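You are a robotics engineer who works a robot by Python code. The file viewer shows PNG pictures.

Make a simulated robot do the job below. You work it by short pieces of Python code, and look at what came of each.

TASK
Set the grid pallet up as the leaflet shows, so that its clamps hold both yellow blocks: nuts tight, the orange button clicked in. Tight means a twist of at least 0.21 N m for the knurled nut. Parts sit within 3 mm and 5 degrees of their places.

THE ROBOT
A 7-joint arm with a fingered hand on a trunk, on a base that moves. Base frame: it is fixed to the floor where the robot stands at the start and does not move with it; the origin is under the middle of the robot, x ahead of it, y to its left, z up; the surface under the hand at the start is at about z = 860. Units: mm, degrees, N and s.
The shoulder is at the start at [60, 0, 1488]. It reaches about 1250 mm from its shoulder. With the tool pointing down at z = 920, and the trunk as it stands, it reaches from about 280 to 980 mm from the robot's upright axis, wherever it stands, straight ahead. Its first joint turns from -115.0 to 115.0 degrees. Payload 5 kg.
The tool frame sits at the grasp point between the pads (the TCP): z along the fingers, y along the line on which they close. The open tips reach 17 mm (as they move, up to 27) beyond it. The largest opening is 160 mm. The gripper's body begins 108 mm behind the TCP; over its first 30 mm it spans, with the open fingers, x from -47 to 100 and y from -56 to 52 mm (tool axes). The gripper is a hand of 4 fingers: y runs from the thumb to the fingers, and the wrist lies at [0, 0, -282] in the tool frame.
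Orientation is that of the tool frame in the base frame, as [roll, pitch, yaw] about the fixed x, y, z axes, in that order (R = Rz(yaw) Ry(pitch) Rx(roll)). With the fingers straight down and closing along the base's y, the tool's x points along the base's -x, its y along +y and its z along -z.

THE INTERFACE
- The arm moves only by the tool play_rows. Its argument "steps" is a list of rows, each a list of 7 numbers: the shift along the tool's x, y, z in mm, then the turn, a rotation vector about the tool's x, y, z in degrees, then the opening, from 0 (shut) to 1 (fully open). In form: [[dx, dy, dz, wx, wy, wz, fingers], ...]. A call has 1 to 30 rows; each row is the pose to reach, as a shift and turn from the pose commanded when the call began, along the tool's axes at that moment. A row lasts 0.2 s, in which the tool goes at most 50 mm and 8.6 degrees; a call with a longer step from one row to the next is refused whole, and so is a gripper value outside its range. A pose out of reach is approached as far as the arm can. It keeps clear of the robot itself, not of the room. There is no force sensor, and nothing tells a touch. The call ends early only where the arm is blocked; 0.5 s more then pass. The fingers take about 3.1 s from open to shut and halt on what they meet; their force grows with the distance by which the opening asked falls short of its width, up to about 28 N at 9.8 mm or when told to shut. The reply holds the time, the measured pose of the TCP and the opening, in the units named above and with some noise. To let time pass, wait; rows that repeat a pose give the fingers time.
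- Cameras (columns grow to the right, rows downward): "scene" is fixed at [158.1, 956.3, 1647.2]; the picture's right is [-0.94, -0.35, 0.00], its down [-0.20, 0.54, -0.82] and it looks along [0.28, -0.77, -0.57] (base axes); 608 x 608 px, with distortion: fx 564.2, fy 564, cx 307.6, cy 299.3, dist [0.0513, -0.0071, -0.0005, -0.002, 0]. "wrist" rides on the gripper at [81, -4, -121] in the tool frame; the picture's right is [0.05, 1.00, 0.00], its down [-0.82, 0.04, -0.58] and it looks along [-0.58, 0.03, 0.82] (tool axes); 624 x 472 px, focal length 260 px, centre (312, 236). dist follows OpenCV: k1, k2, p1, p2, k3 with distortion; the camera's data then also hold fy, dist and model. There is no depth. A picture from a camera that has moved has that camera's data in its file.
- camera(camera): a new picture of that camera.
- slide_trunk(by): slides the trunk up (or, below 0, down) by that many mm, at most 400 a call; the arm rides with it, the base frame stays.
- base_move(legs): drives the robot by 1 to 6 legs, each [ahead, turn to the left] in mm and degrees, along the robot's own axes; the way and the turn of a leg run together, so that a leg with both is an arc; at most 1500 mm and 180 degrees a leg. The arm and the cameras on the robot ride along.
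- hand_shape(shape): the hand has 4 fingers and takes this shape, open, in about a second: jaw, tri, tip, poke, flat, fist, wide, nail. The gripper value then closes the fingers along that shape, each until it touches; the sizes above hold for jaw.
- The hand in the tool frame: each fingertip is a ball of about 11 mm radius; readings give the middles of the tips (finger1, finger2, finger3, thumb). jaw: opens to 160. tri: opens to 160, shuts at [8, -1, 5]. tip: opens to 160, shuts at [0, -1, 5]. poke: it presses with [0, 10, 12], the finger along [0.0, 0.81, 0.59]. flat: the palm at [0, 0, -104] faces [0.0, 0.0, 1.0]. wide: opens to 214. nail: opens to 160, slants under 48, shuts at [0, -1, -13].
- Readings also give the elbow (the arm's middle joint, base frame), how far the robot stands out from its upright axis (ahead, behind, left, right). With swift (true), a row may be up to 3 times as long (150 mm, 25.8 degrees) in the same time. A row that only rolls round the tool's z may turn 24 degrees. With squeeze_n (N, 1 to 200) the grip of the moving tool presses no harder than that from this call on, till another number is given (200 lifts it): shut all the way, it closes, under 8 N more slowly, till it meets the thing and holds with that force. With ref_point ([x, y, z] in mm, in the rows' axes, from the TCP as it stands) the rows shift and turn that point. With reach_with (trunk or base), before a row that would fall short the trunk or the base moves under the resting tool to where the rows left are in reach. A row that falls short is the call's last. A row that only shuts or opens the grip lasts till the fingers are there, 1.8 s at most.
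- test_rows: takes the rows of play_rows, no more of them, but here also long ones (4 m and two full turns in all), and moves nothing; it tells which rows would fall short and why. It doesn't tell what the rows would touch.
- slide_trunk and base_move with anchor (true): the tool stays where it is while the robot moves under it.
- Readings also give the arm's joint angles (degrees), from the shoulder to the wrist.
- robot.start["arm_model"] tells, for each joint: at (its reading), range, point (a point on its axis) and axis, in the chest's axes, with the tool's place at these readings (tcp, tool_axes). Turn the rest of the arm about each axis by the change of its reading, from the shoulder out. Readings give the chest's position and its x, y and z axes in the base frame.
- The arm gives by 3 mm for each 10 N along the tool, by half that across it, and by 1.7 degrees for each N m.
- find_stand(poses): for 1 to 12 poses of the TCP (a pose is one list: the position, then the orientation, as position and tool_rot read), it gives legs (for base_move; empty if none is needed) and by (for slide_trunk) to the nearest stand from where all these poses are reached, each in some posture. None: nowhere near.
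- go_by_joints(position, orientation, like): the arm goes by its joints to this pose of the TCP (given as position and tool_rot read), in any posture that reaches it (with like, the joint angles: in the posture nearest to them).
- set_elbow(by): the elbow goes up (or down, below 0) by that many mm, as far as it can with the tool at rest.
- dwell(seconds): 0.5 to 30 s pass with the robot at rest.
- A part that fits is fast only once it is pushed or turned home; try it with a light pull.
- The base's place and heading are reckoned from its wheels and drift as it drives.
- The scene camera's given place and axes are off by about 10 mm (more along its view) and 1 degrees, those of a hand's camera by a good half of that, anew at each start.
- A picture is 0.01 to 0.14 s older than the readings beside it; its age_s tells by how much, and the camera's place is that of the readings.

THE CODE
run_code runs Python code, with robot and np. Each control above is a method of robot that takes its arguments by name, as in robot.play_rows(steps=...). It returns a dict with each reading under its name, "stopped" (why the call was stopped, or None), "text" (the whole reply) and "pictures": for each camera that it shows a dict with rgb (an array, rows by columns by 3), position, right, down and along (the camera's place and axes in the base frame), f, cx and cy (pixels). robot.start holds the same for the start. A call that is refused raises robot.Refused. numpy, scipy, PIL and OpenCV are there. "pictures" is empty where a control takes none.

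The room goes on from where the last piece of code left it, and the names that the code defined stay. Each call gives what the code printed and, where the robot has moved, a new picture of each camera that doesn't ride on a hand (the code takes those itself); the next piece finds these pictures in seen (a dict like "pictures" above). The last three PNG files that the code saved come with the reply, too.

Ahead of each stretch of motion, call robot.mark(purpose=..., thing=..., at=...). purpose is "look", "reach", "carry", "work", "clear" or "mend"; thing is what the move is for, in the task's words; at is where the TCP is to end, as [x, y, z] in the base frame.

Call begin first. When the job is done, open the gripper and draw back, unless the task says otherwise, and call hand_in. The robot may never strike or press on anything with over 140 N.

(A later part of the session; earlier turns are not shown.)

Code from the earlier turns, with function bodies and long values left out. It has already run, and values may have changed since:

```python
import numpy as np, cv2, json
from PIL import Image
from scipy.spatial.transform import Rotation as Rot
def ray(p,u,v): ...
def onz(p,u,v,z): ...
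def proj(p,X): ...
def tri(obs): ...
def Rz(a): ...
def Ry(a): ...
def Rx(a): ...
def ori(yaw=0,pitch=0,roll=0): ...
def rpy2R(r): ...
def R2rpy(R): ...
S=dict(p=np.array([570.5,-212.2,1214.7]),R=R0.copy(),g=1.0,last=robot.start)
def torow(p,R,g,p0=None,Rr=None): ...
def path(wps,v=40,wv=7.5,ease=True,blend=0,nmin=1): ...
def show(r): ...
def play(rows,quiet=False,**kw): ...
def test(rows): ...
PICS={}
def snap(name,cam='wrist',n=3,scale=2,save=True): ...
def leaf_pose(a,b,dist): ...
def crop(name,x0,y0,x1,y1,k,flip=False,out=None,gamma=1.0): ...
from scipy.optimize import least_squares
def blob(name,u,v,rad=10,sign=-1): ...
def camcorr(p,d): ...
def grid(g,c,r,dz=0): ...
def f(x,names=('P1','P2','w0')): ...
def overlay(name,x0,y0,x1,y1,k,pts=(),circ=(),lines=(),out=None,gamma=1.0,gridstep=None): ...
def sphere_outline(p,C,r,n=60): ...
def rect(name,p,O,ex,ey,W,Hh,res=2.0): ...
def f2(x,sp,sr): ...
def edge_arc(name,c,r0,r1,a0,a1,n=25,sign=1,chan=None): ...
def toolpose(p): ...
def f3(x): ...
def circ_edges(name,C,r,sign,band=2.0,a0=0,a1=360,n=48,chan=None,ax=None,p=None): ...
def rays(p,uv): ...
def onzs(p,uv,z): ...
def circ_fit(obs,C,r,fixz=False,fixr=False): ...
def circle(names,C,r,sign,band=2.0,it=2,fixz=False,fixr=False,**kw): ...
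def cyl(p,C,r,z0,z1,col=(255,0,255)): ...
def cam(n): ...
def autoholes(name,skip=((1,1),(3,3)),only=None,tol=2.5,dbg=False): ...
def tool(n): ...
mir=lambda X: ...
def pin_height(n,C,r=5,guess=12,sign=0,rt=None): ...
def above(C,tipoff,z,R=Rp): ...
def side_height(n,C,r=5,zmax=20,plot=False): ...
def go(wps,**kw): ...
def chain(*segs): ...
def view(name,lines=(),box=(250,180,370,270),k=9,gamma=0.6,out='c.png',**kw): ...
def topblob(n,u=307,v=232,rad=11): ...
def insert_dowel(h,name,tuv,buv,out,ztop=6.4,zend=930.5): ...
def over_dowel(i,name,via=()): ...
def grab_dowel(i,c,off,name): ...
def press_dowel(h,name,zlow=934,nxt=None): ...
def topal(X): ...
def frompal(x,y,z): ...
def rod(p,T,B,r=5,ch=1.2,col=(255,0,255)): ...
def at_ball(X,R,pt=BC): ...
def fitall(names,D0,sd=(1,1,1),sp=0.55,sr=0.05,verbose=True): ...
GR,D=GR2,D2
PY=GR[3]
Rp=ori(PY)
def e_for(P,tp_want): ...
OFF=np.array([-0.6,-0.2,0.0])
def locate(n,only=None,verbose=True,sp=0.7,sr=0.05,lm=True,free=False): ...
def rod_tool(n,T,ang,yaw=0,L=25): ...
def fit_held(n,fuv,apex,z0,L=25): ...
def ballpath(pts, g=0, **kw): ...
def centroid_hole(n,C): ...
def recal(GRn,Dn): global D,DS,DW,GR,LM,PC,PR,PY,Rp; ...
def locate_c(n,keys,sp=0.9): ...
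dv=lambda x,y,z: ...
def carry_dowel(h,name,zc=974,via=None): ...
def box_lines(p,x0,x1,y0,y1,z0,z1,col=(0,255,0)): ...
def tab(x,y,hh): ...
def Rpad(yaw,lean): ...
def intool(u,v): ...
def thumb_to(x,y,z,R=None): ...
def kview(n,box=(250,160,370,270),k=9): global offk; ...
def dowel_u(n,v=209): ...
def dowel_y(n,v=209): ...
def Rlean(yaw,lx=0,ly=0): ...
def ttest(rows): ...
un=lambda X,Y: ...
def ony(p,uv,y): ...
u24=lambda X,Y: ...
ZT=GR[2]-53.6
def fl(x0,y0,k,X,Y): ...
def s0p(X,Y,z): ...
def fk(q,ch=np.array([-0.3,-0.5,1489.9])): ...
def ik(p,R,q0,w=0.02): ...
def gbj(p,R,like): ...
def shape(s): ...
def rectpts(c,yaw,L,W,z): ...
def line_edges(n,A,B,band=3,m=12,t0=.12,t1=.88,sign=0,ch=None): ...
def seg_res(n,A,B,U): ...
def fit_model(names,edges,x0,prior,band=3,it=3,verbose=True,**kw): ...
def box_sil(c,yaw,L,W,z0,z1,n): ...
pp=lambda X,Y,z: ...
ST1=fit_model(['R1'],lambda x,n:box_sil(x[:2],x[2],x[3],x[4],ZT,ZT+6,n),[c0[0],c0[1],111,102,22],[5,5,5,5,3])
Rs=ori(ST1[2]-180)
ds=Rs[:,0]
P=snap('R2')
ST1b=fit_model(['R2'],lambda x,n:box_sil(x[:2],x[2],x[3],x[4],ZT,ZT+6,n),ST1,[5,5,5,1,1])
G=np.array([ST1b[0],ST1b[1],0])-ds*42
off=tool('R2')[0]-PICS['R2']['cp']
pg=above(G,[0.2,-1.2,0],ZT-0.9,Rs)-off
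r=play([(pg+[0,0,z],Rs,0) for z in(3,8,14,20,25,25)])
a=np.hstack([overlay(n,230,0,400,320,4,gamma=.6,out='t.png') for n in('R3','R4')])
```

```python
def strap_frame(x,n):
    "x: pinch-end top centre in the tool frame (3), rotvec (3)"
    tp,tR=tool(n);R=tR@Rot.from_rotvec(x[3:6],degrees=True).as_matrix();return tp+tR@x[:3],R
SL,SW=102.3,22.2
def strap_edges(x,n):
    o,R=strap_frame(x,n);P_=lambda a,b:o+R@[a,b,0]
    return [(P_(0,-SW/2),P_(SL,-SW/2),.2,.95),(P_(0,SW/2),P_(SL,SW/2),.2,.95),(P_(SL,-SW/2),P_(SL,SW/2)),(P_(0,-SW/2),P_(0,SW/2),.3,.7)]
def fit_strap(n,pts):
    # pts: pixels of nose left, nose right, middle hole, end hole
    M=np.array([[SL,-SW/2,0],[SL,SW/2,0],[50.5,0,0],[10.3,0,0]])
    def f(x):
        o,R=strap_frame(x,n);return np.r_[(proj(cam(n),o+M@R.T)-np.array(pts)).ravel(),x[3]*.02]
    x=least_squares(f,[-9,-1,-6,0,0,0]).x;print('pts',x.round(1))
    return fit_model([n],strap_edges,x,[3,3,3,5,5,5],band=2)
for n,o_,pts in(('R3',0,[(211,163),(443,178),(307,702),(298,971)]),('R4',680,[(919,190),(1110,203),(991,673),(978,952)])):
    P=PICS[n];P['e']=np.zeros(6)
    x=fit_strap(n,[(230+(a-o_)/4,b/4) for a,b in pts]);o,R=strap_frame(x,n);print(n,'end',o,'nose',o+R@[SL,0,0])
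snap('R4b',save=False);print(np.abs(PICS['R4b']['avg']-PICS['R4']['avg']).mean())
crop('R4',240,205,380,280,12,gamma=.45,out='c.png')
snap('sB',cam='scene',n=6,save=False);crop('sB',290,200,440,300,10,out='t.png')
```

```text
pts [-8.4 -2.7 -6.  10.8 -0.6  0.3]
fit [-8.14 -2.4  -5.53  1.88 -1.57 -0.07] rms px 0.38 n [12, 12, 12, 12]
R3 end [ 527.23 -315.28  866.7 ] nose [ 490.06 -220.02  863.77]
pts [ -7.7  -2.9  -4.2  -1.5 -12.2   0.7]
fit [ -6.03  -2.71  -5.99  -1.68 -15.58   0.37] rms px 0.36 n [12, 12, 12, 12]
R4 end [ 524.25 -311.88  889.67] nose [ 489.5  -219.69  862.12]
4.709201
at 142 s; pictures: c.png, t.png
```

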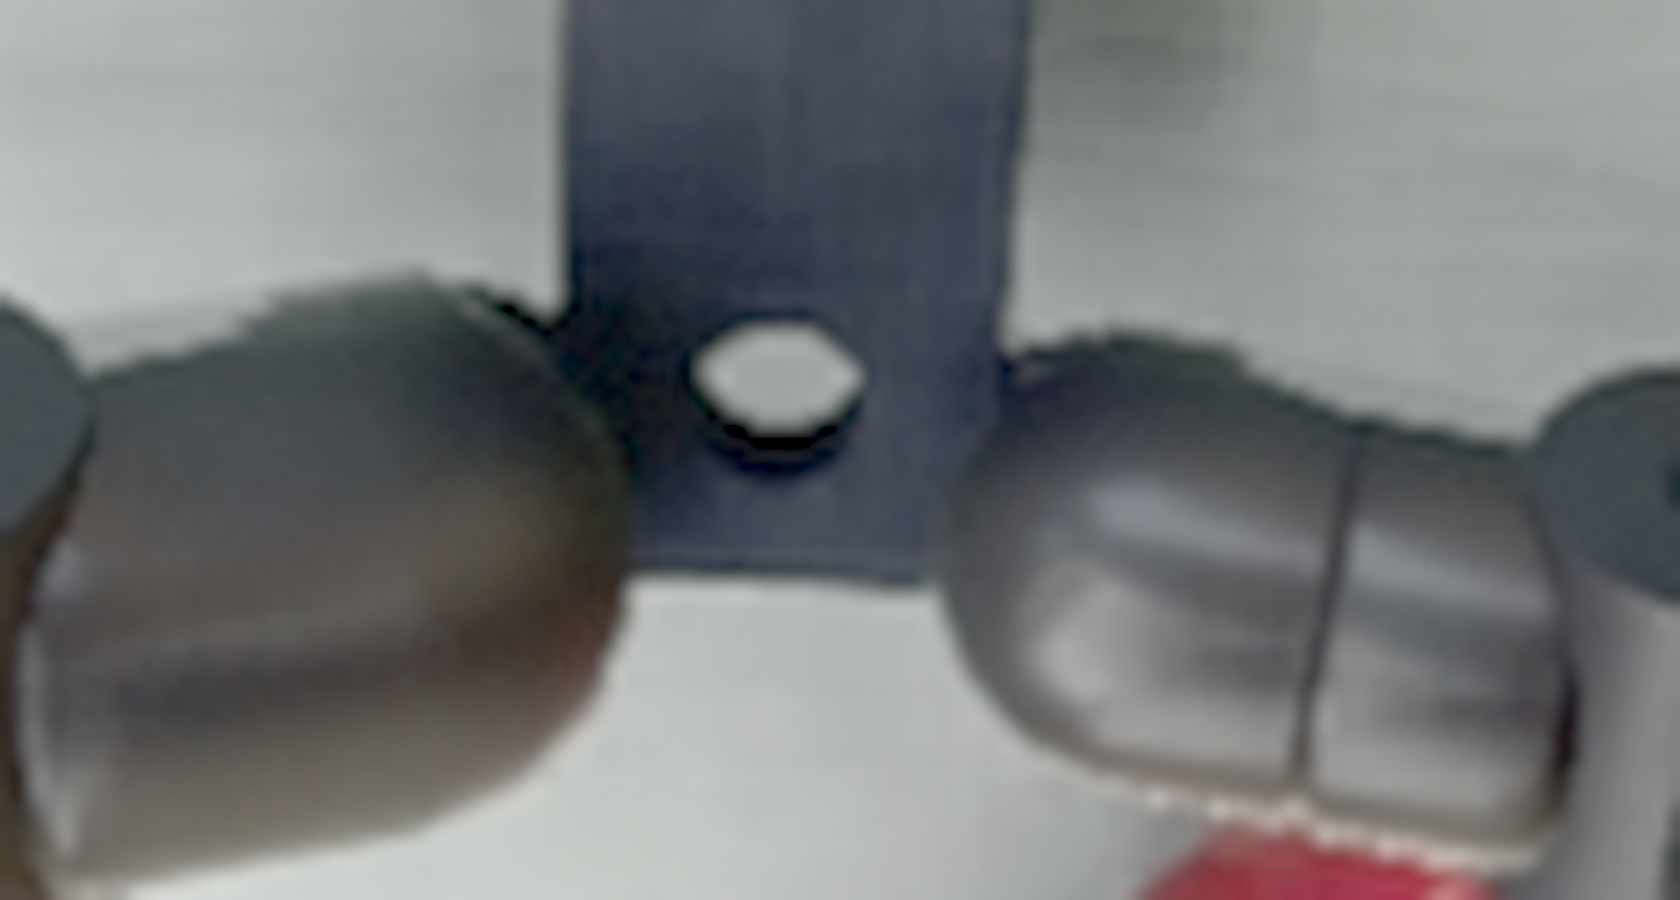

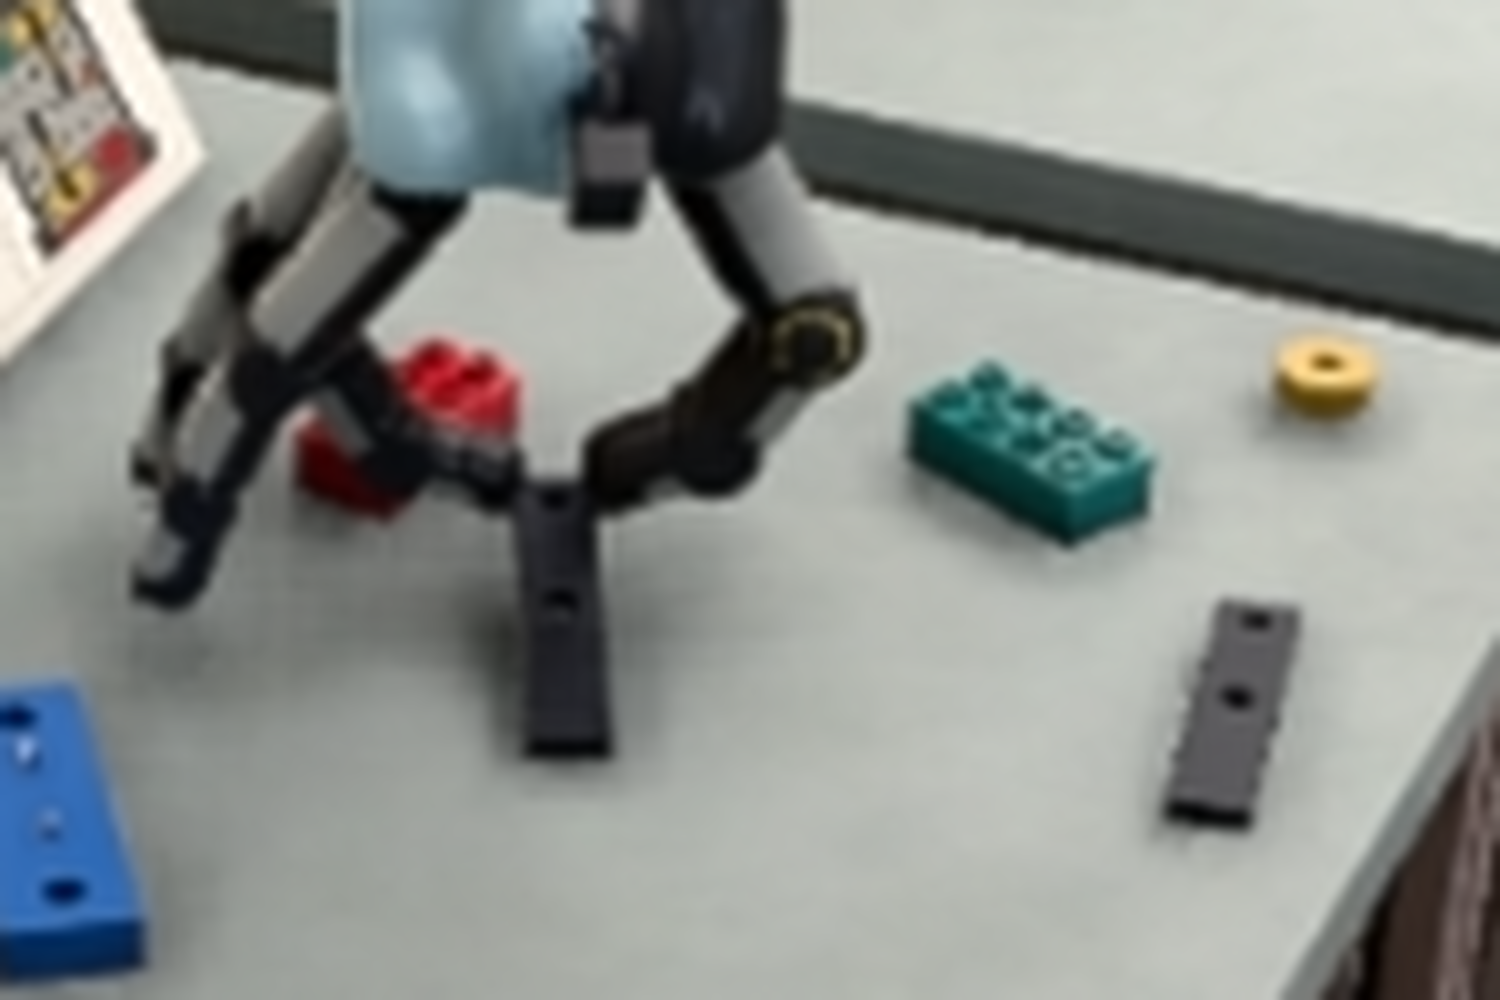

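```python
robot.mark(purpose='mend',thing='black strap (to fish the dowel out)',at=[509.5,-266,859])
p0=S['p'].copy();pl=pg+[0,0,2.5]-ds*2.5
go([(pl+[0,0,4],Rs,0),(pl,Rs,0)],v=8,quiet=True)
r=play([(pl,Rs,33/160)]*2,squeeze_n=7)
pc=pl+ds*44.5+[0,0,2]
go([(pc,Rs,33/160)],v=20,quiet=True);S['last']=robot.dwell(seconds=0.5)
P=snap('R5');P['e']=e_for(P,(toolpose(P)[0]+P['cp']+OFF)/2);c=cam('R5')
ST1c=fit_model(['R5'],lambda x,n:[e+(.05,.4) if i==0 else e+(.6,.95) if i==2 else e for i,e in enumerate(box_sil(x[:2],x[2],x[3],x[4],ZT,ZT+6,n))],ST1b,[5,5,5,1,1],band=5)
print(tool('R5')[0],S['last']['fingertips'])
view('R5',[proj(c,e) for e in box_sil(ST1c[:2],*ST1c[2:],ZT,ZT+6,'R5')],box=(230,110,400,320),k=5,gamma=.6)
```

```text
t 144.7 pos [526.3, -306.9, 860.6] rot [179.8, 0.1, 111.3] open 31.9 q [33.8, 72.0, 0.4, 104.6, -3.6, 3.3, -51.4]  
   cmd [ 526.18 -307.53  861.72] err [ 0.12  0.63 -1.12] rot err [-0.02 -0.22 -0.24]
fit [ 508.5  -269.01  110.45  102.65   21.87] rms px 0.26 n [11, 12, 11, 12]
[ 509.84 -266.75  863.41] [[30.3, 125.2, -15.1], [0.2, 27.1, -10.8], [-30.4, 124.5, -15.2], [0.3, -29.3, -14.7]]
at 146 s; pictures: scene, R5.png, c.png
```

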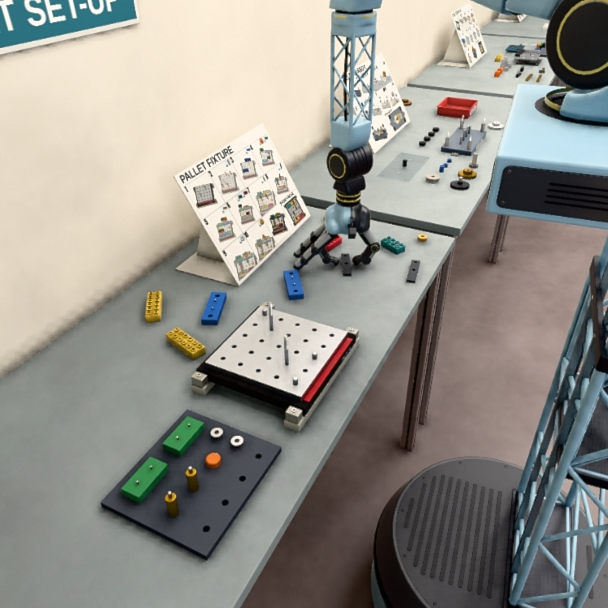

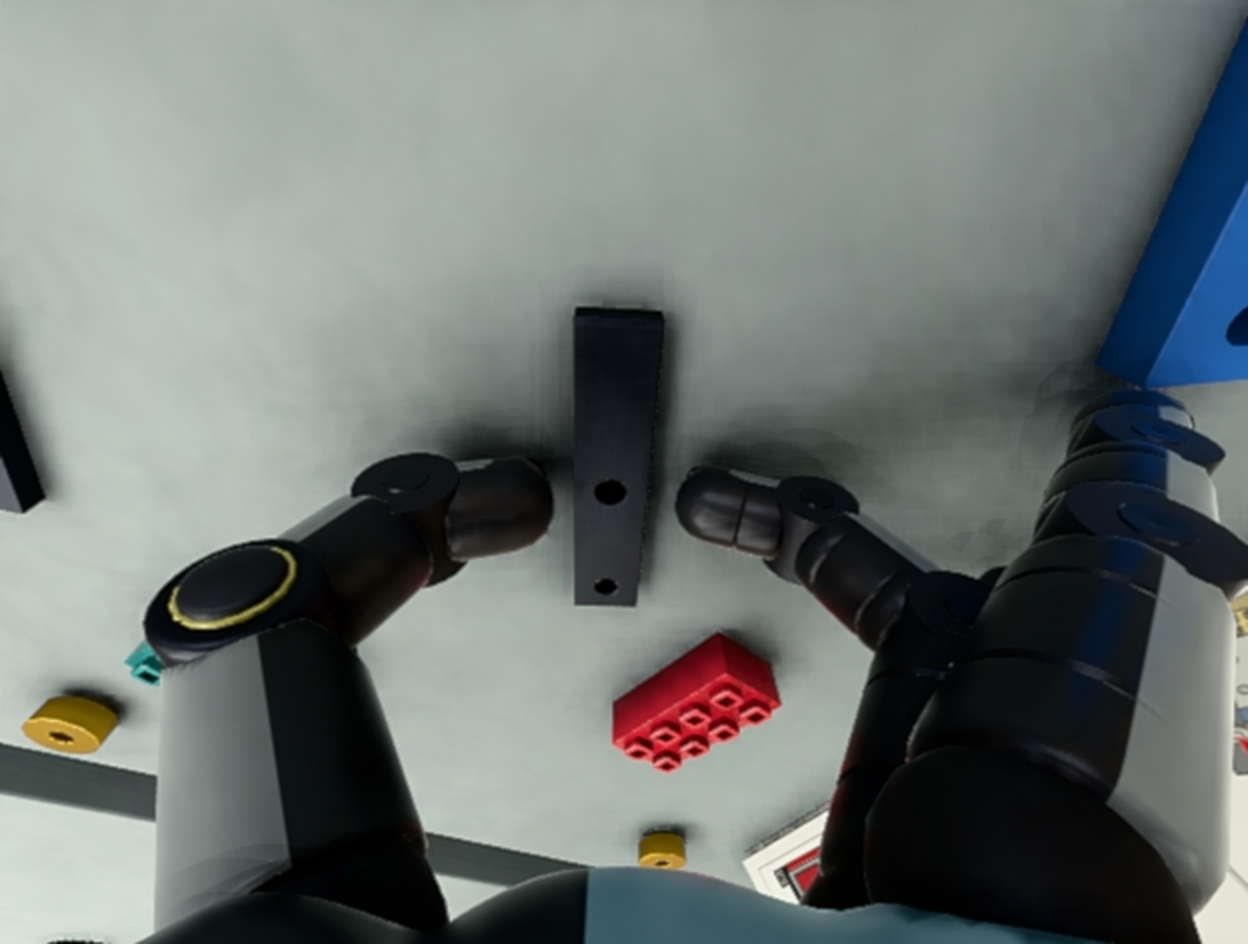

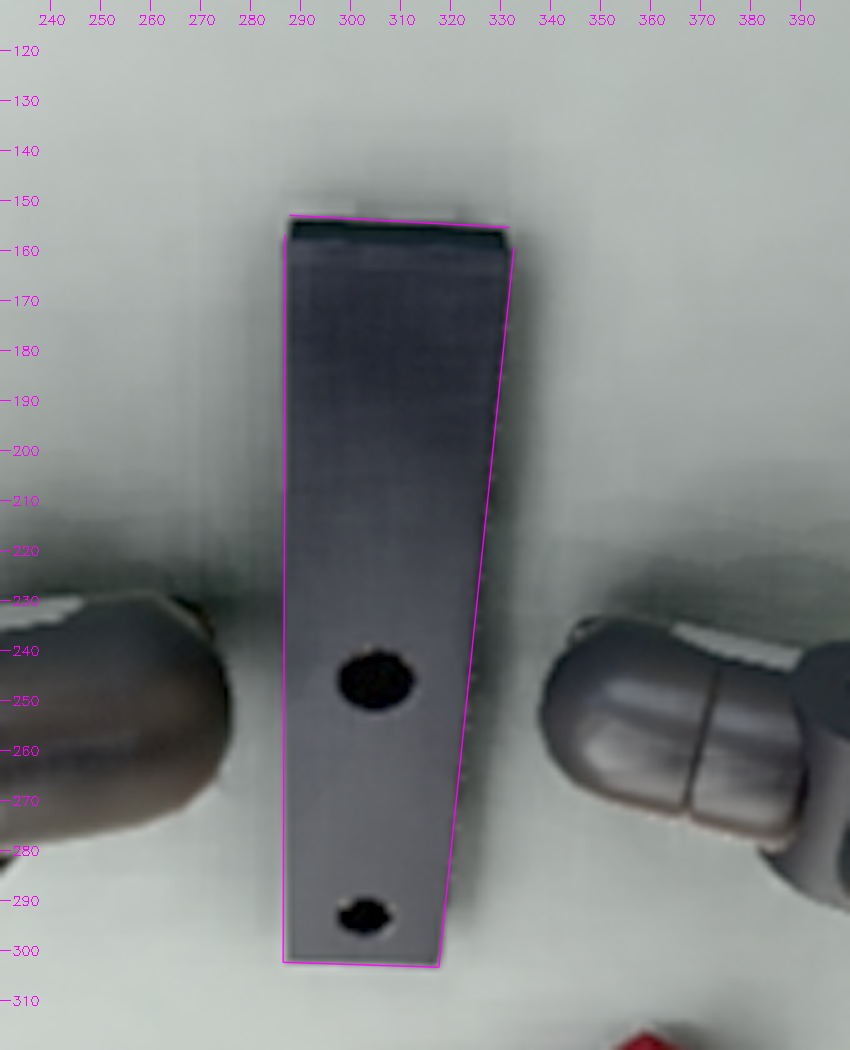

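```python
c1,c2,c5=cam('R1'),cam('R2'),cam('R5')
print(onz(c1,903/2,182/2,ZT),onz(c1,918/2,185/2,874),onz(c1,1007/2,176/2,874))
print(onz(c2,1135/2,222/2,ZT),onz(c2,1190/2,235/2,874))
print(onz(c5,1097/2,360/2,ZT),onz(c5,1145/2,388/2,874))
tp,tR=tool('R5');print(tp+tR@[30.3,125.2,-15.1])
crop('R5',520,130,624,260,9,gamma=.6,out='c.png')
```

```text
[ 615.65 -190.91  860.12] [ 615.62 -190.65  874.  ] [ 648.18 -172.92  874.  ]
[ 615.18 -191.07  860.12] [ 616.48 -190.98  874.  ]
[ 611.91 -182.77  860.12] [ 614.37 -183.3   874.  ]
[ 615.6  -193.19  878.41]
at 146 s; pictures: c.png
```

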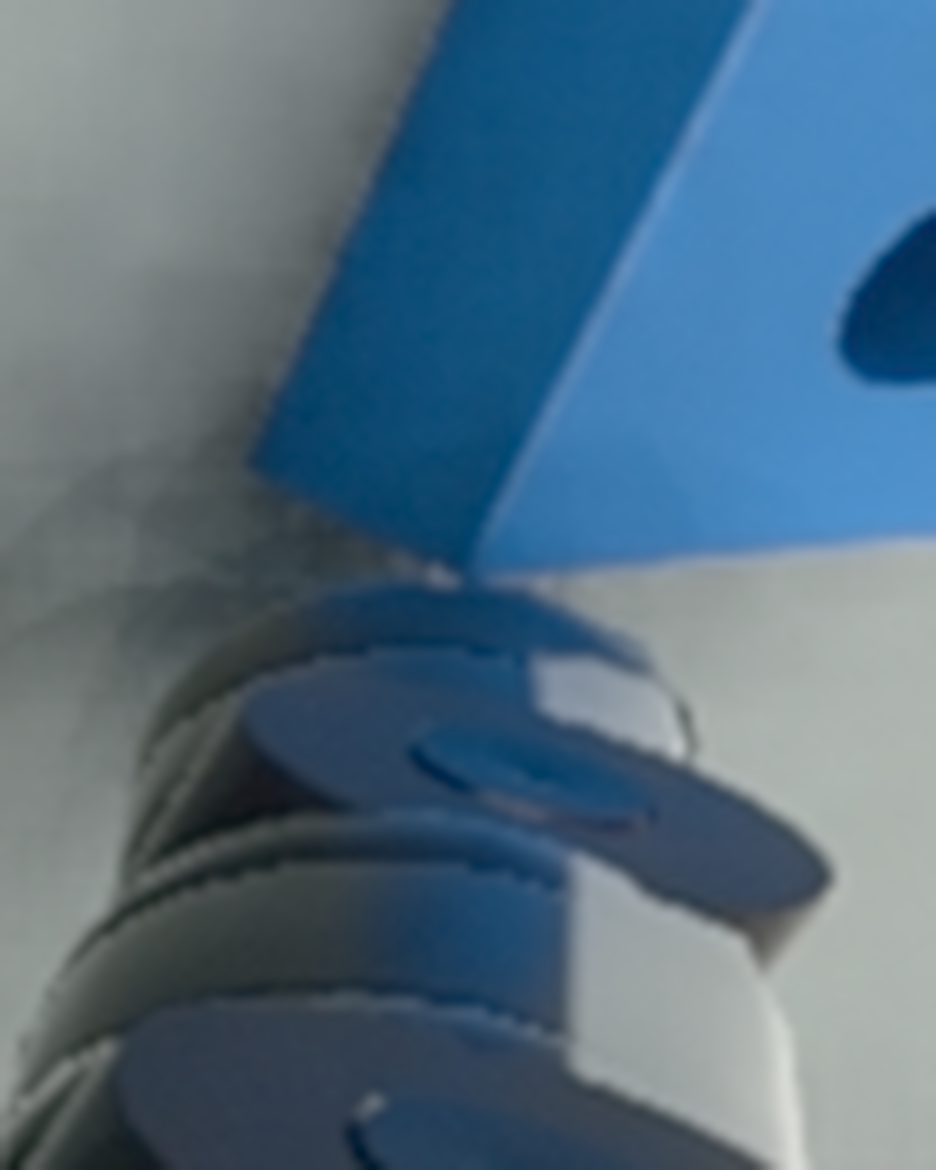

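```python
def onx(n,u,v,x):
    tp,tR=tool(n);o,d=ray(cam(n),u,v);o=tR.T@(o-tp);d=tR.T@d;return o+d*(x-o[0])/d[0]
print('nail32')
for nm,u,v,x in[('th d',402,487,14),('th m',236,581,16),('f2 d',815,495,12.5),('f2 m',962,606,12.5),('f1 d',1150,428,42.5),('f1 m',1135,515,42.5)]: print(nm,onx('R5',u/2,v/2,x))
print('nail160',PICS['R1']['tips'])
for nm,u,v,x in[('th d',313,467,14),('th m',280,572,16),('f2 d',940,497,12.5),('f2 m',935,598,12.5),('f1 d',1112,418,42.5),('f1 m',1130,515,42.5)]: print(nm,onx('R1',u/2,v/2,x))
for n in['T4','H3','D2c','D3e','D4c']: print(n,PICS[n]['tips'])
Image.fromarray(PICS['D2c']['rgb']).resize((1248,944),Image.LANCZOS).save('c.png')
```

```text
nail32
th d [ 14.   -52.07 -25.54]
th m [ 16.   -70.7  -58.24]
f2 d [ 12.5   49.33 -21.73]
f2 m [ 12.5   67.67 -57.05]
f1 d [ 42.5  105.05 -36.22]
f1 m [ 42.5   77.81 -64.76]
nail160 [[30.6, 117.2, -9.1], [-0.5, 88.8, 6.4], [-29.6, 121.6, -12.1], [-0.2, -82.2, 9.1]]
th d [ 14.   -76.29 -18.42]
th m [ 16.   -64.1  -55.75]
f2 d [ 12.5   81.98 -20.96]
f2 m [ 12.5   63.2  -55.12]
f1 d [ 42.5  100.25 -32.43]
f1 m [ 42.5   76.99 -64.79]
T4 [[29.6, 112.3, -4.9], [0.3, 10.9, 6.3], [-30.2, 112.0, -4.7], [0.7, -16.7, 4.2]]
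H3 [[30.2, 124.9, -12.9], [0.3, 17.4, 6.2], [-29.8, 124.1, -13.6], [1.0, -21.5, 4.5]]
D2c [[29.8, 108.2, -2.3], [0.5, 12.4, 5.5], [-30.1, 107.0, -2.0], [0.4, -16.3, 4.2]]
D3e [[30.2, 124.2, -14.2], [0.8, 8.8, 6.4], [-30.5, 123.9, -15.4], [-0.1, -12.2, 4.0]]
D4c [[29.6, 106.8, -0.9], [-0.3, 11.5, 4.1], [-29.6, 105.2, 0.7], [0.5, -16.1, 2.9]]
at 146 s; pictures: c.png
```

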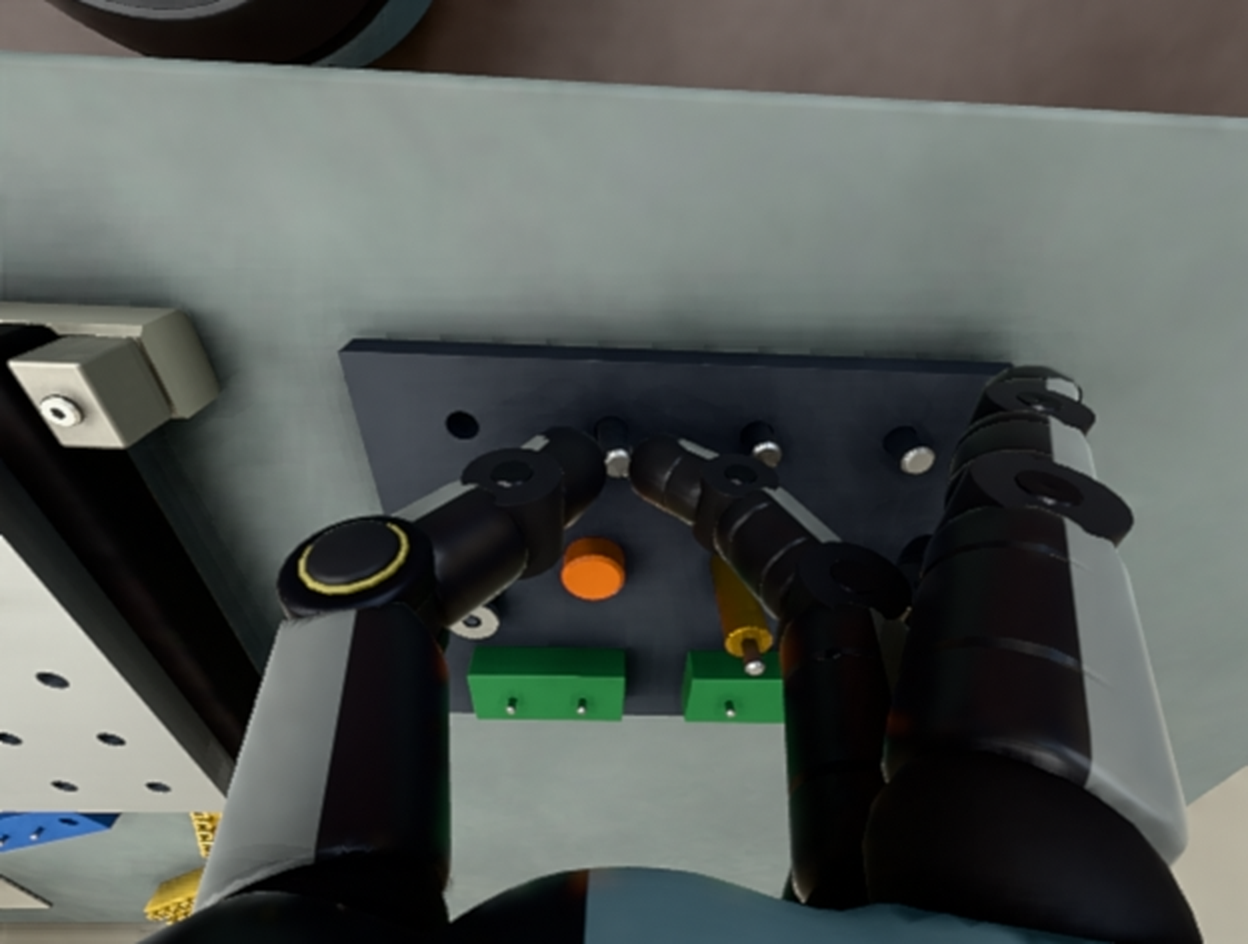

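```python
for nm,u,v,x in[('th d',512,474,14),('th m',354,556,16),('f2 d',740,475,12.5),('f2 m',855,575,12.5),('f1 d',1040,400,42.5),('f1 m',1047,488,42.5)]: print(nm,onx('D2c',u/2,v/2,x))
c=cam('R1');
for n in ['w0','P1','P2']:
    Image.fromarray(PICS[n]['rgb']).resize((1248,944),Image.LANCZOS).save(n+'.png')
```

```text
th d [ 14.   -27.13 -18.77]
th m [ 16.   -52.36 -51.04]
f2 d [ 12.5   31.75 -13.89]
f2 m [ 12.5   49.1  -49.31]
f1 d [ 42.5   90.02 -25.1 ]
f1 m [ 42.5   68.44 -58.27]
at 146 s; pictures: w0.png, P1.png, P2.png
```

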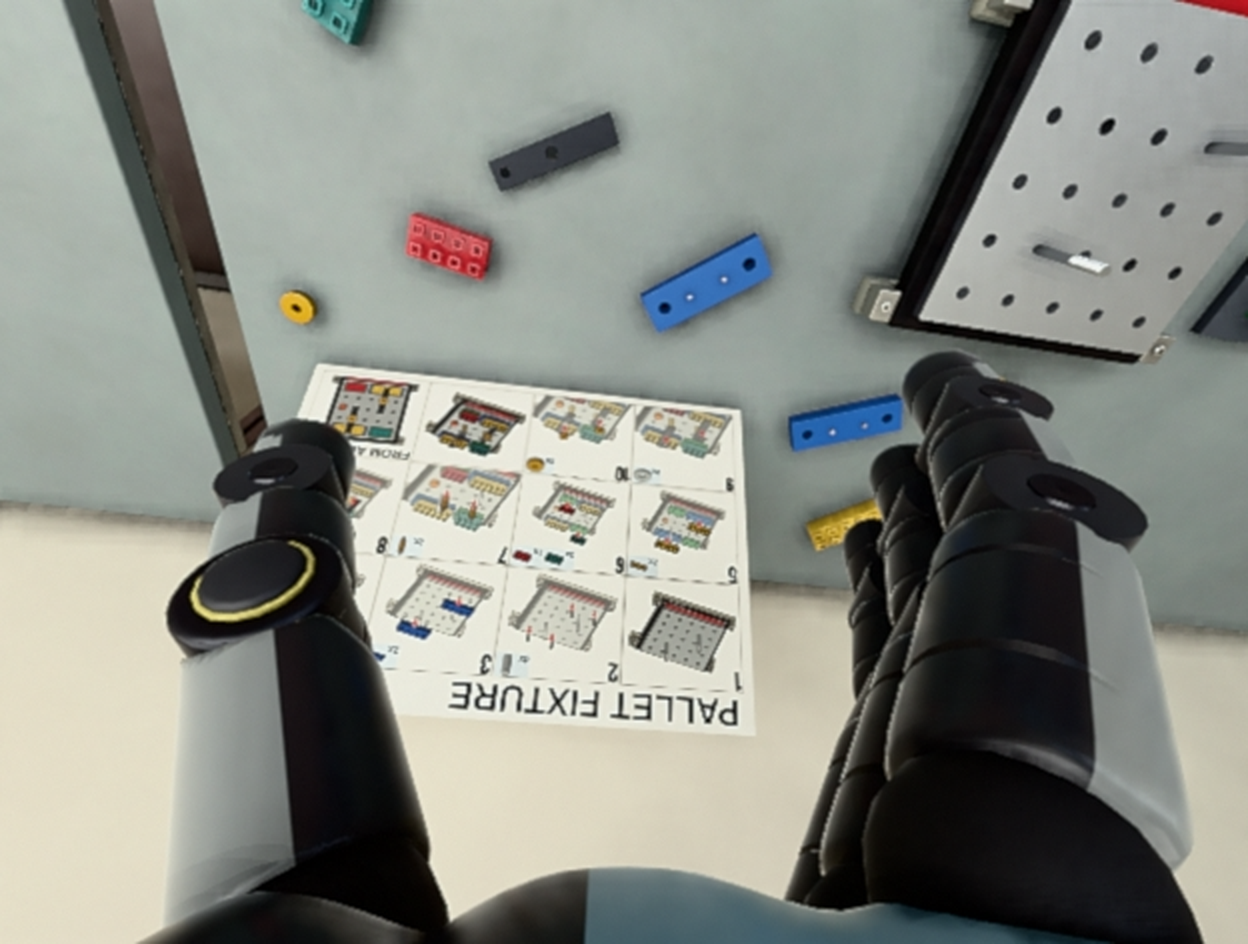

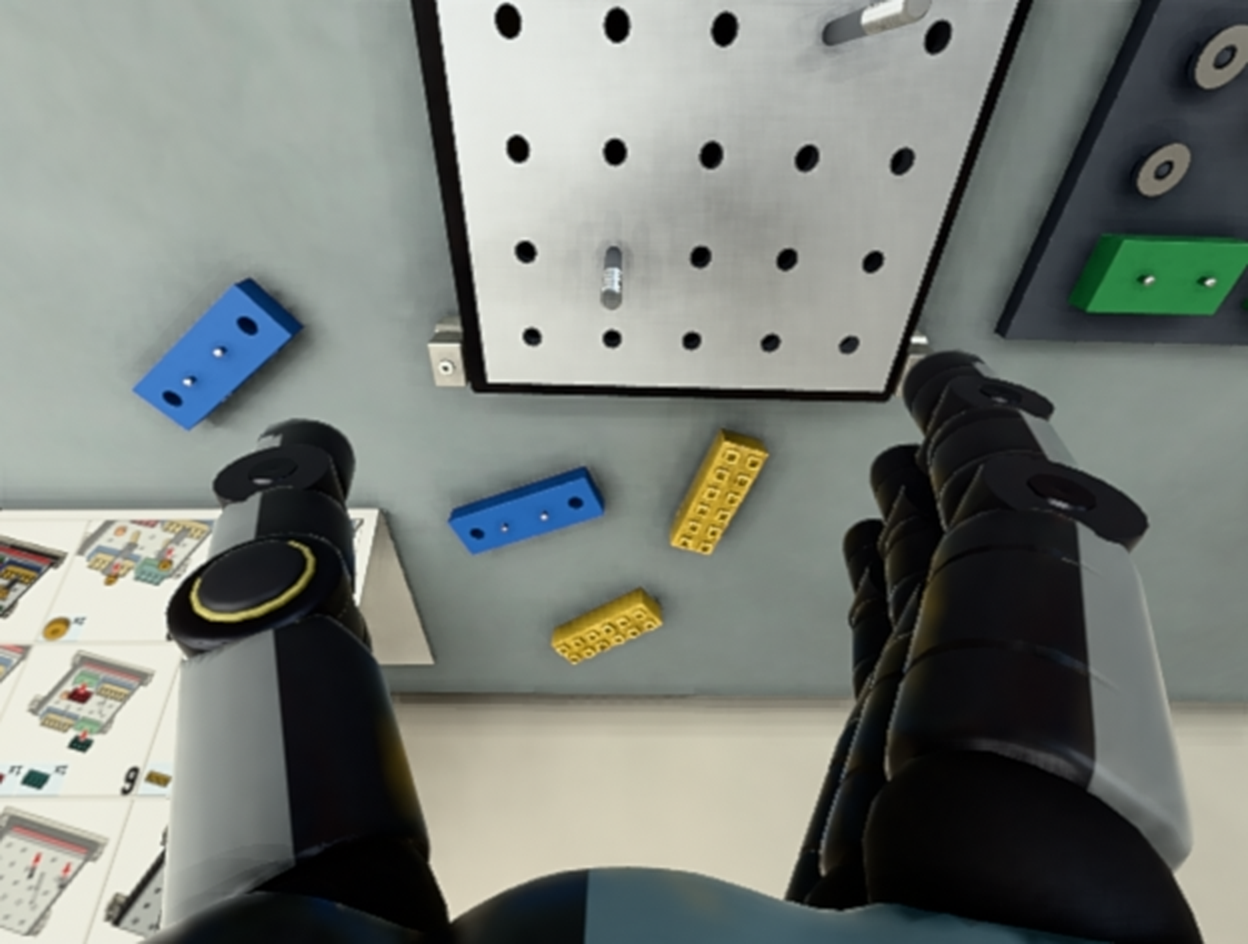

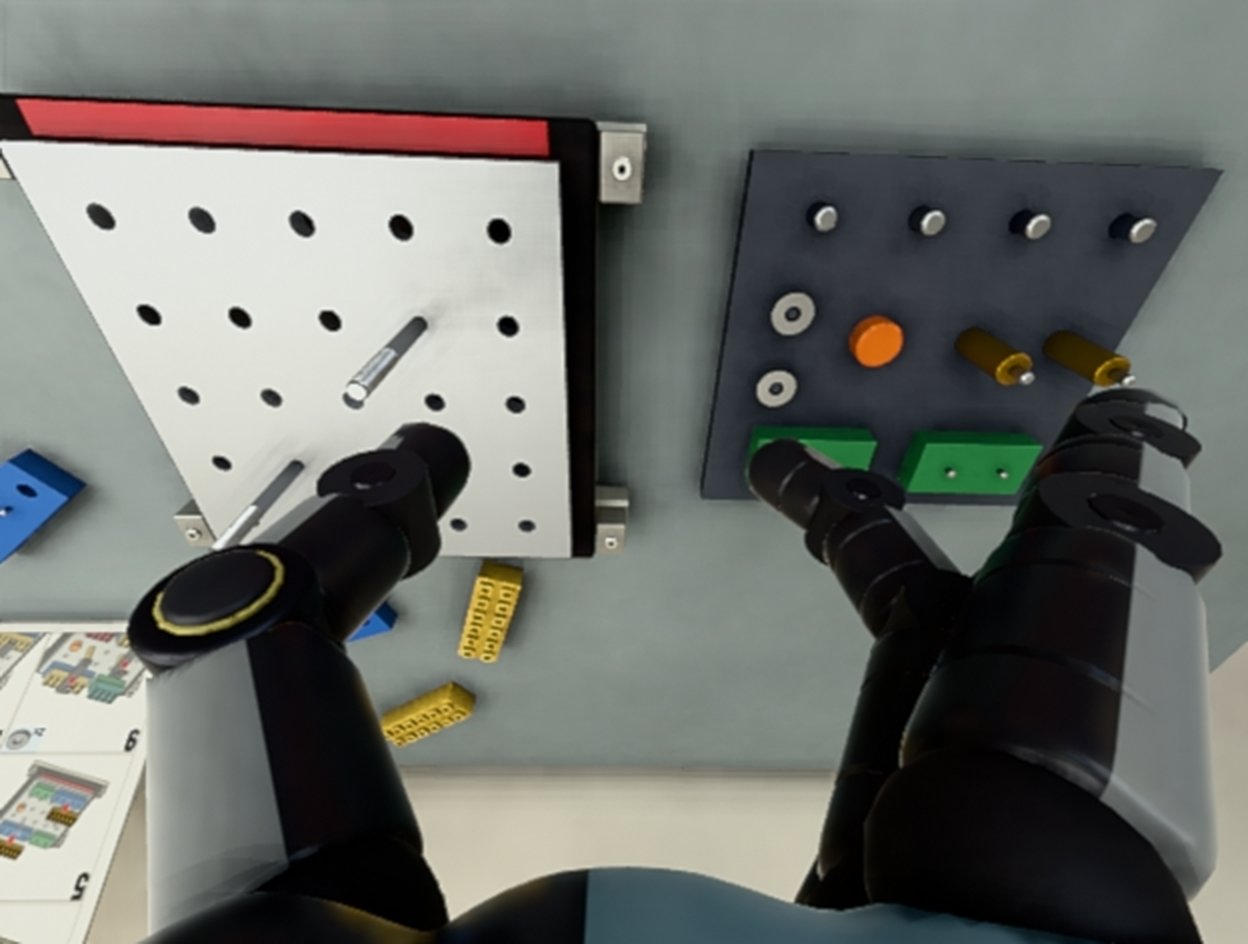

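```python
c=cam('P1');pp=lambda X,Y,z:onz(c,X/2,Y/2,z)
def two(a,b): 
    d=b-a;return [(a[0]+b[0])/2,(a[1]+b[1])/2,np.degrees(np.arctan2(d[1],d[0]))]
B2=two(pp(477,533,874),pp(575,502,874));print('blue2',B2,np.linalg.norm(pp(477,533,874)-pp(575,502,874)))
Y1=two(pp(747,446,879),pp(688,551,879));print('yel1',Y1)
Y2=two(pp(563,653,879),pp(653,611,879));print('yel2',Y2)
sil=lambda z1:(lambda x,n:box_sil(x[:2],x[2],x[3],x[4],ZT,z1,n))
B2=fit_model(['P1'],sil(874),B2+[105,36],[5,5,5,3,3])
Y1=fit_model(['P1'],sil(879.3),Y1+[96,32],[5,5,5,1,1])
Y2=fit_model(['P1'],sil(879.3),Y2+[96,32],[5,5,5,1,1])
RED=fit_model(['R1','R2','R5'],sil(879.3),[580,-353,70,64,32],[5,5,5,1,1],band=4)
c=cam('P2');print('tray',[topal(onz(c,X/2,Y/2,872)).round(1) for X,Y in[(750,152),(1222,170),(703,497)]])
OB={}
def obox(n,c,yaw,L,W,z0,z1): OB[n]=('b',np.array([c[0],c[1],(z0+z1)/2]),Rz(yaw),np.array([L/2,W/2,(z1-z0)/2]))
def ocyl(n,c,r,z0,z1): OB[n]=('c',np.array([c[0],c[1],(z0+z1)/2]),r,(z1-z0)/2)
Z0=GR[2]
obox('table',(660,100),PY,660,1300,800,ZT)
obox('plate',GR,PY,210,210,Z0-12,Z0);obox('frame',GR,PY,240,240,Z0-33.6,Z0-12)
for sx in(-1,1):
    obox('rail%d'%sx,frompal(sx*102.5,0,0),PY,29,282,ZT,ZT+20)
    for sy in(-1,1): obox('clamp%d%d'%(sx,sy),frompal(sx*102,sy*129.5,0),PY,28,19,ZT+20,Z0-11)
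for k in[(1,1),(3,3)]: ocyl('stud%d'%k[0],grid(GR,*k),4,Z0,Z0+65)
for k in[(0,0),(2,0),(4,4)]: ocyl('dowel%d%d'%k,grid(GR,*k),5,Z0,Z0+14)
obox('tray',frompal(-11,300,0),PY,198,222,ZT,872)
ocyl('w0',(501.8,378.3),11,872,885);ocyl('w1',(543.6,373.8),11,872,885);ocyl('orange',(522.5,426.3),12.5,872,882)
ocyl('post0',(528.8,481.3),8,872,921);ocyl('post1',(534.3,531.4),8,872,921)
obox('green0',(596,400),PY,36,72,872,893);obox('green1',(606,499),PY,36,72,872,893)
obox('blue1',(601,-129),120,108,40,ZT,880);obox('blue2',B2,B2[2],106,37,ZT,880)
obox('yel1',Y1,Y1[2],96,32,ZT,884);obox('yel2',Y2,Y2[2],96,32,ZT,884);obox('red',RED,RED[2],64,32,ZT,884)
obox('teal',(417,-399),-28,64,32,ZT,884);obox('strap2',(334.5,-298),94.4,102,22,ZT,866)
ocyl('nut0',(347,-474),14,ZT,873);ocyl('nut1',(638,-498),14,ZT,873)
Rlf=Rz(-4)@Rot.from_rotvec([0,35,0],degrees=True).as_matrix();OB['leaflet']=('b',np.array([724,-292,ZT])+Rlf@[3,0,150],Rlf,np.array([3,212,150]))
obox('wall',(1050,0),PY,100,3000,800,2000)
def sdf(o,X):
    if o[0]=='b': q=np.abs((X-o[1])@o[2])-o[3]
    else: d=X-o[1];q=np.stack([np.hypot(d[:,0],d[:,1])-o[2],np.abs(d[:,2])-o[3]],1)
    return np.linalg.norm(np.maximum(q,0),axis=1)+np.minimum(q.max(1),0)
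def hand_pts(shape,w,drift=0.):
    "spheres (centre in tool frame, radius, label); w opening in mm"
    I=lambda xs,ys:np.array([np.interp(w,xs,np.array(ys)[:,k]) for k in(0,1)])
    if shape=='nail' and w<44:
        xs=[0,32,48]
        f=[I(xs,[(11,-11),(27,-11),(35,-11)]),I(xs,[(34,-22),(49.3,-21.7),(56,-22)]),I(xs,[(55,-55),(67.7,-57),(72,-58)])]
        t=[I(xs,[(-13,-14),(-29.3,-14),(-37,-14)]),I(xs,[(-36,-25),(-52,-25.5),(-59,-25)]),I(xs,[(-60,-57),(-70.7,-58),(-75,-58)])]
    else:
        xs=[0,60,160]
        f=[I(xs,[(10,6),(41,6),(91,6)]),I(xs,[(30,-14),(56,-17),(83,-21)]),I(xs,[(48,-49),(62,-54),(64,-55)])]
        t=[I(xs,[(-13,4),(-43,4),(-93,4)]),I(xs,[(-25,-19),(-52,-20),(-80,-19)]),I(xs,[(-51,-51),(-70,-56),(-66,-56)])]
    idle=[np.array(a)*(1-drift)+np.array(b)*drift for a,b in zip([(124.5,-15),(105,-36),(78,-65)],[(98,3),(82,-21),(63,-55)])]
    out=[]
    def chain_(x,J,rs,lab,kn):
        J=[np.array([x,*j]) for j in J]+[np.array([x,*kn])]
        for i in range(3):
            for s in np.linspace(0,1,6)[:-1]: out.append((J[i]+(J[i+1]-J[i])*s,rs[i]+(rs[i+1]-rs[i])*s,lab+str(i)))
        d=J[0]-J[1];d/=np.linalg.norm(d);nr=np.array([0,-d[2],d[1]]);nr*=np.sign(nr[1]*(J[0][1]-J[3][1]*0)*-d[2]*-1+1e-9) if False else 1
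        if nr[1]*np.sign(J[0][1])<0 and abs(nr[1])>.5 or abs(nr[1])<=.5 and nr[2]<0: nr=-nr
        for s in(-5,5): out.append((J[0]+d*(rs[0]*.95)+nr*rs[0]*.62+[s,0,0],1.2,lab+'nail'))
    chain_(0,t,[12.5,13.5,16,16],'th',(-37,-103))
    for x,lab in((30,'f1'),(0,'f2'),(-30,'f3')):
        act=shape=='jaw' or x==0 or(shape=='tri' and x==30)
        chain_(x,f if act else idle,[10.5,12,13,14],lab,(33,-100))
    for x in(-25,0,25):
        for y in(-32,0,28):
            for z in(-130,-160,-200): out.append((np.array([x,y,z],float),25,'palm'))
    for x in(60,84): out.append((np.array([x,-4,-125.]),16,'cam'))
    for z in(-240,-282): out.append((np.array([0,0,z],float),48,'wrist'))
    return np.array([o[0] for o in out]),np.array([o[1] for o in out]),[o[2] for o in out]
def clear(rows,shape,w=None,drift=0.,skip=(),held=None,lim=8,sub=3):
    "smallest clearances per obstacle along the rows"
    res={};prev=rows[0]
    for i,rw in enumerate(rows):
        for s in np.linspace(0,1,sub+1)[1:]:
            p=prev[0]+(rw[0]-prev[0])*s+OFF;R=prev[1]@Rot.from_rotvec(Rot.from_matrix(prev[1].T@rw[1]).as_rotvec()*s).as_matrix()
            for dr in {0.,drift}:
                X,r,lab=hand_pts(shape,rw[2]*160 if w is None else w,dr)
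                if held is not None: X=np.vstack([X,held]);r=np.r_[r,np.zeros(len(held))];lab=lab+['held']*len(held)
                X=p+X@R.T
                for n,o in OB.items():
                    if n in skip or np.linalg.norm(o[1]-p)>400+(np.max(o[3])): continue
                    d=sdf(o,X)-r
                    for grp in set(l[:2] for l,dd in zip(lab,d) if dd<lim):
                        j=min((k for k in range(len(d)) if lab[k][:2]==grp),key=lambda k:d[k])
                        if d[j]<res.get((n,grp),(1e9,))[0]: res[(n,grp)]=(round(float(d[j]),1),lab[j],i)
        prev=rw
    print('clear:',', '.join('%s-%s %.1f@%d'%(k[0],v[1],v[0],v[2]) for k,v in sorted(res.items(),key=lambda kv:kv[1][0])) or 'all >%g'%lim)
def boxpts(c,h): return np.array([[c[0]+h[0]*a,c[1]+h[1]*b,c[2]+h[2]*d] for a in np.linspace(-1,1,9) for b in(-1,0,1) for d in(-1,1)])
clear([(S['p'],S['R'],33/160)],'nail')
clear([(frompal(0,0,18.7),Rp,30/160)],'tip',skip=('stud1','stud3'))
print('put');clear([(frompal(66,76,-1),ori(PY+90),33/160)],'nail',drift=.3)
print('regrip');clear([(frompal(66,118,8),ori(PY+90),33/160)],'tip',drift=1)
```

```text
blue2 [np.float64(736.8653453295492), np.float64(28.79549709246013), np.float64(106.6210725491935)] 80.0023673064471
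yel1 [np.float64(730.2781857085201), np.float64(166.16590308505377), np.float64(-23.546345362587015)]
yel2 [np.float64(865.5488684661939), np.float64(75.5204577811395), np.float64(120.71077501236236)]
fit [737.82  26.96 106.24 105.39  36.26] rms px 0.12 n [12, 12, 12, 11]
fit [730.64 167.46 -23.13  95.09  31.05] rms px 0.35 n [12, 12, 12, 12]
fit [868.85  74.56 120.56  95.58  31.2 ] rms px 0.47 n [12, 12, 12, 10]
fit [ 580.21 -354.79   72.66   62.9    30.62] rms px 0.56 n [12, 8, 12, 12, 12, 12, 12, 10, 12, 12, 12, 12]
tray [array([-109.3,  187.8,  -41.7]), array([-109.9,  407.7,  -41.7]), array([ 87.3, 190.6, -41.7])]
clear: blue1-f10 -2.8@0, table-f2nail 3.2@0, table-thnail 4.1@0
clear: plate-thnail -0.5@0, plate-f2nail -0.3@0
put
clear: stud1-f11 -10.2@0, plate-f10 -1.9@0, plate-f30 -1.9@0, plate-f2nail -1.4@0, plate-thnail -0.5@0
regrip
clear: plate-f10 -5.5@0, clamp11-thnail -0.2@0, plate-th0 0.8@0, frame-thnail 0.8@0, frame-f2nail 0.9@0, plate-f20 2.4@0, frame-f10 6.5@0, dowel00-f1nail 6.6@0
at 146 s; pictures: none, as the robot has not moved
```

```python
def Rt(yaw,tilt): return ori(PY+yaw)@Ry(tilt)
print(topal(frompal(0,0,0)+Rt(90,10)[:,2]*100),Rt(90,10)[:,0])
BT=np.array([0.3,-1.5,5.2])
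for x in(-15,-10,-5):
    print(x);clear([(frompal(x,76,-1),ori(PY+90),33/160)],'nail',drift=.1)
    R=Rt(90,10);clear([(at_ball(frompal(x,119,3),R,BT),R,33/160)],'tip',drift=0);clear([(at_ball(frompal(x,119,3),R,BT),R,19/160)],'tip',drift=1)
print('paddle')
for th in(0,5,10):
  for x,y in[(-42+th*1.4,136+th*.4)]:
    R=Rt(90-th,10);print(th,x,y);clear([(at_ball(tab(x,y,16.5),R,BT),R,19/160)],'tip',drift=1)
```

```text
[ -0.   -17.36 -98.48] [-0.11 -0.98  0.17]
-15
clear: plate-f2nail -1.4@0, plate-thnail -0.5@0, dowel00-f21 0.3@0
clear: frame-thnail 1.1@0, frame-f2nail 1.2@0, plate-th0 2.3@0, plate-f20 3.6@0
clear: frame-thnail 1.0@0, frame-f2nail 1.2@0, plate-th0 2.3@0, plate-f20 3.6@0, plate-f10 3.9@0, clamp-11-f30 4.3@0
-10
clear: plate-f2nail -1.4@0, plate-thnail -0.5@0, dowel00-f21 4.6@0
clear: frame-thnail 1.1@0, frame-f2nail 1.2@0, plate-th0 2.3@0, plate-f20 3.6@0
clear: frame-thnail 1.0@0, plate-f10 1.0@0, frame-f2nail 1.2@0, plate-th0 2.3@0, plate-f20 3.6@0, clamp-11-f30 4.3@0
-5
clear: plate-f2nail -1.4@0, plate-thnail -0.5@0
clear: frame-thnail 1.1@0, frame-f2nail 1.2@0, plate-th0 2.3@0, plate-f20 3.6@0
clear: plate-f10 -0.2@0, frame-thnail 1.0@0, frame-f2nail 1.2@0, plate-th0 2.3@0, plate-f20 3.6@0, clamp-11-f30 4.3@0, dowel00-f10 6.8@0
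paddle
0 -42.0 136.0
clear: clamp-11-f21 -8.8@0, frame-f11 -3.6@0, table-thnail 1.7@0, table-f2nail 2.0@0, clamp-11-f11 2.3@0, table-f30 2.9@0, rail-1-f20 3.7@0, frame-th0 3.9@0, plate-f11 5.1@0, frame-f20 5.8@0
5 -35.0 138.0
clear: frame-f10 -7.4@0, clamp-11-f11 -5.1@0, clamp-11-f21 0.7@0, table-thnail 1.7@0, table-f2nail 2.0@0, table-f30 2.9@0, frame-th0 4.1@0, plate-f11 7.9@0, rail-1-f10 8.0@0
10 -28.0 140.0
clear: clamp-11-f10 -9.3@0, frame-f10 -2.0@0, tray-f30 -0.4@0, table-thnail 1.7@0, table-f2nail 2.0@0, table-f30 2.9@0, rail-1-f10 3.4@0, frame-th0 4.3@0
at 146 s; pictures: none, as the robot has not moved
```

```python
HP={d:hand_pts('tip',19,d) for d in(0.7,1.0,1.25)}
near=['table','plate','frame','rail-1','clamp-11','tray','stud1']
def mincl(p,R,drs=(0.7,1.0)):
    m=1e9
    for d in drs:
        X,r,_=HP[d];X=p+X@R.T
        for n in near[1:]: m=min(m,(sdf(OB[n],X)-r).min())
    return m
res=[]
for tilt in(8,12,15):
  for th in range(4,20,2):
    R=Rt(90-th,tilt)
    for x in np.arange(-52,-28,2.):
        xc=x-74*np.tan(np.radians(th))
        if xc<-60: continue
        for y in np.arange(131,150,1.):
            if mincl(at_ball(tab(x,y,17),R,BT),R)>1: break
        else: continue
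        res.append((y-94*np.cos(np.radians(th)),tilt,th,x,y,xc))
res.sort()
for r_ in res[:14]: print(np.round(r_,1))
```

```text
[ 45.4  15.   10.  -42.  138.  -55. ]
[ 45.9  15.    8.  -42.  139.  -52.4]
[ 46.1  12.   12.  -44.  138.  -59.7]
[ 46.1  12.   12.  -42.  138.  -57.7]
[ 46.1  15.   12.  -44.  138.  -59.7]
[ 46.1  15.   12.  -42.  138.  -57.7]
[ 46.4  12.   10.  -42.  139.  -55. ]
[ 46.4  15.   10.  -44.  139.  -57. ]
[ 46.9  12.    8.  -42.  140.  -52.4]
[ 46.9  15.    8.  -44.  140.  -54.4]
[ 47.1   8.   12.  -42.  139.  -57.7]
[ 47.4   8.   10.  -42.  140.  -55. ]
[ 47.4  12.   10.  -44.  140.  -57. ]
[ 47.4  15.   10.  -46.  140.  -59. ]
at 146 s; pictures: none, as the robot has not moved
```

```python
Rs=ori(ST1c[2]-180);ds=Rs[:,0]
off=tool('R5')[0]-PICS['R5']['cp'];off[2]=0
pg=above(np.array([ST1c[0],ST1c[1],0])+ds*0.4,[0.2,-1.6,0],ZT-0.7,Rs)-off;print(pg)
play([(pg+[0,0,2],Rs,33/160),(pg,Rs,33/160),(pg,Rs,33/160)],quiet=True)
r=play([(pg,Rs,0)]*4,squeeze_n=7);print(r['fingertips'])
r=play([(pg+[0,0,z],Rs,0) for z in(3,9,17,25,31,34)]);print(r['fingertips'])
P=snap('R6',save=False);P['e']=np.zeros(6)
def strap_edges_mid(x,n):
    o,R=strap_frame(x,n);P_=lambda a,b:o+R@[a,b,0]
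    return [(P_(0,s*SW/2),P_(SL,s*SW/2),a,b) for s in(-1,1) for a,b in((.02,.22),(.66,.97))]+[(P_(0,-SW/2),P_(0,SW/2)),(o+R@[SL,-SW/2,6],o+R@[SL,SW/2,6])]
xs=fit_model(['R6'],strap_edges_mid,[-51.5,-1.6,-6,0,0,0],[3,3,3,5,8,5],band=4)
view('R6',[proj(cam('R6'),e[:2]) for e in strap_edges_mid(xs,'R6')],box=(230,110,400,320),k=5,gamma=.6)
```

```text
[ 509.93 -267.65  859.42]
t 149.2 pos [512.2, -266.3, 861.3] rot [179.1, 0.1, 110.7] open 14.4 q [31.7, 71.6, 0.7, 109.5, -2.5, -1.7, -49.5]  
   cmd [ 509.93 -267.65  859.42] err [2.27 1.35 1.88] rot err [ 0.22 -0.88  0.25]
[[30.2, 114.2, -5.9], [-0.1, 15.9, -11.6], [-29.8, 113.3, -4.8], [0.7, -23.2, -14.2]]
t 150.9 pos [510.9, -268.1, 892.6] rot [179.9, -0.1, 110.5] open 12.2 q [31.0, 67.9, 0.1, 111.8, -2.4, 0.3, -48.9]  
   cmd [ 509.93 -267.65  893.42] err [ 0.97 -0.45 -0.82] rot err [ 0.13 -0.06  0.05]
[[30.0, 94.9, 4.2], [-0.5, 14.6, -11.0], [-30.1, 94.9, 3.9], [0.0, -21.9, -12.5]]
fit [-51.6   -2.72  -4.13  -0.98  -3.02   0.08] rms px 0.15 n [12, 12, 12, 12, 12, 12]
at 151 s; pictures: scene, c.png
```

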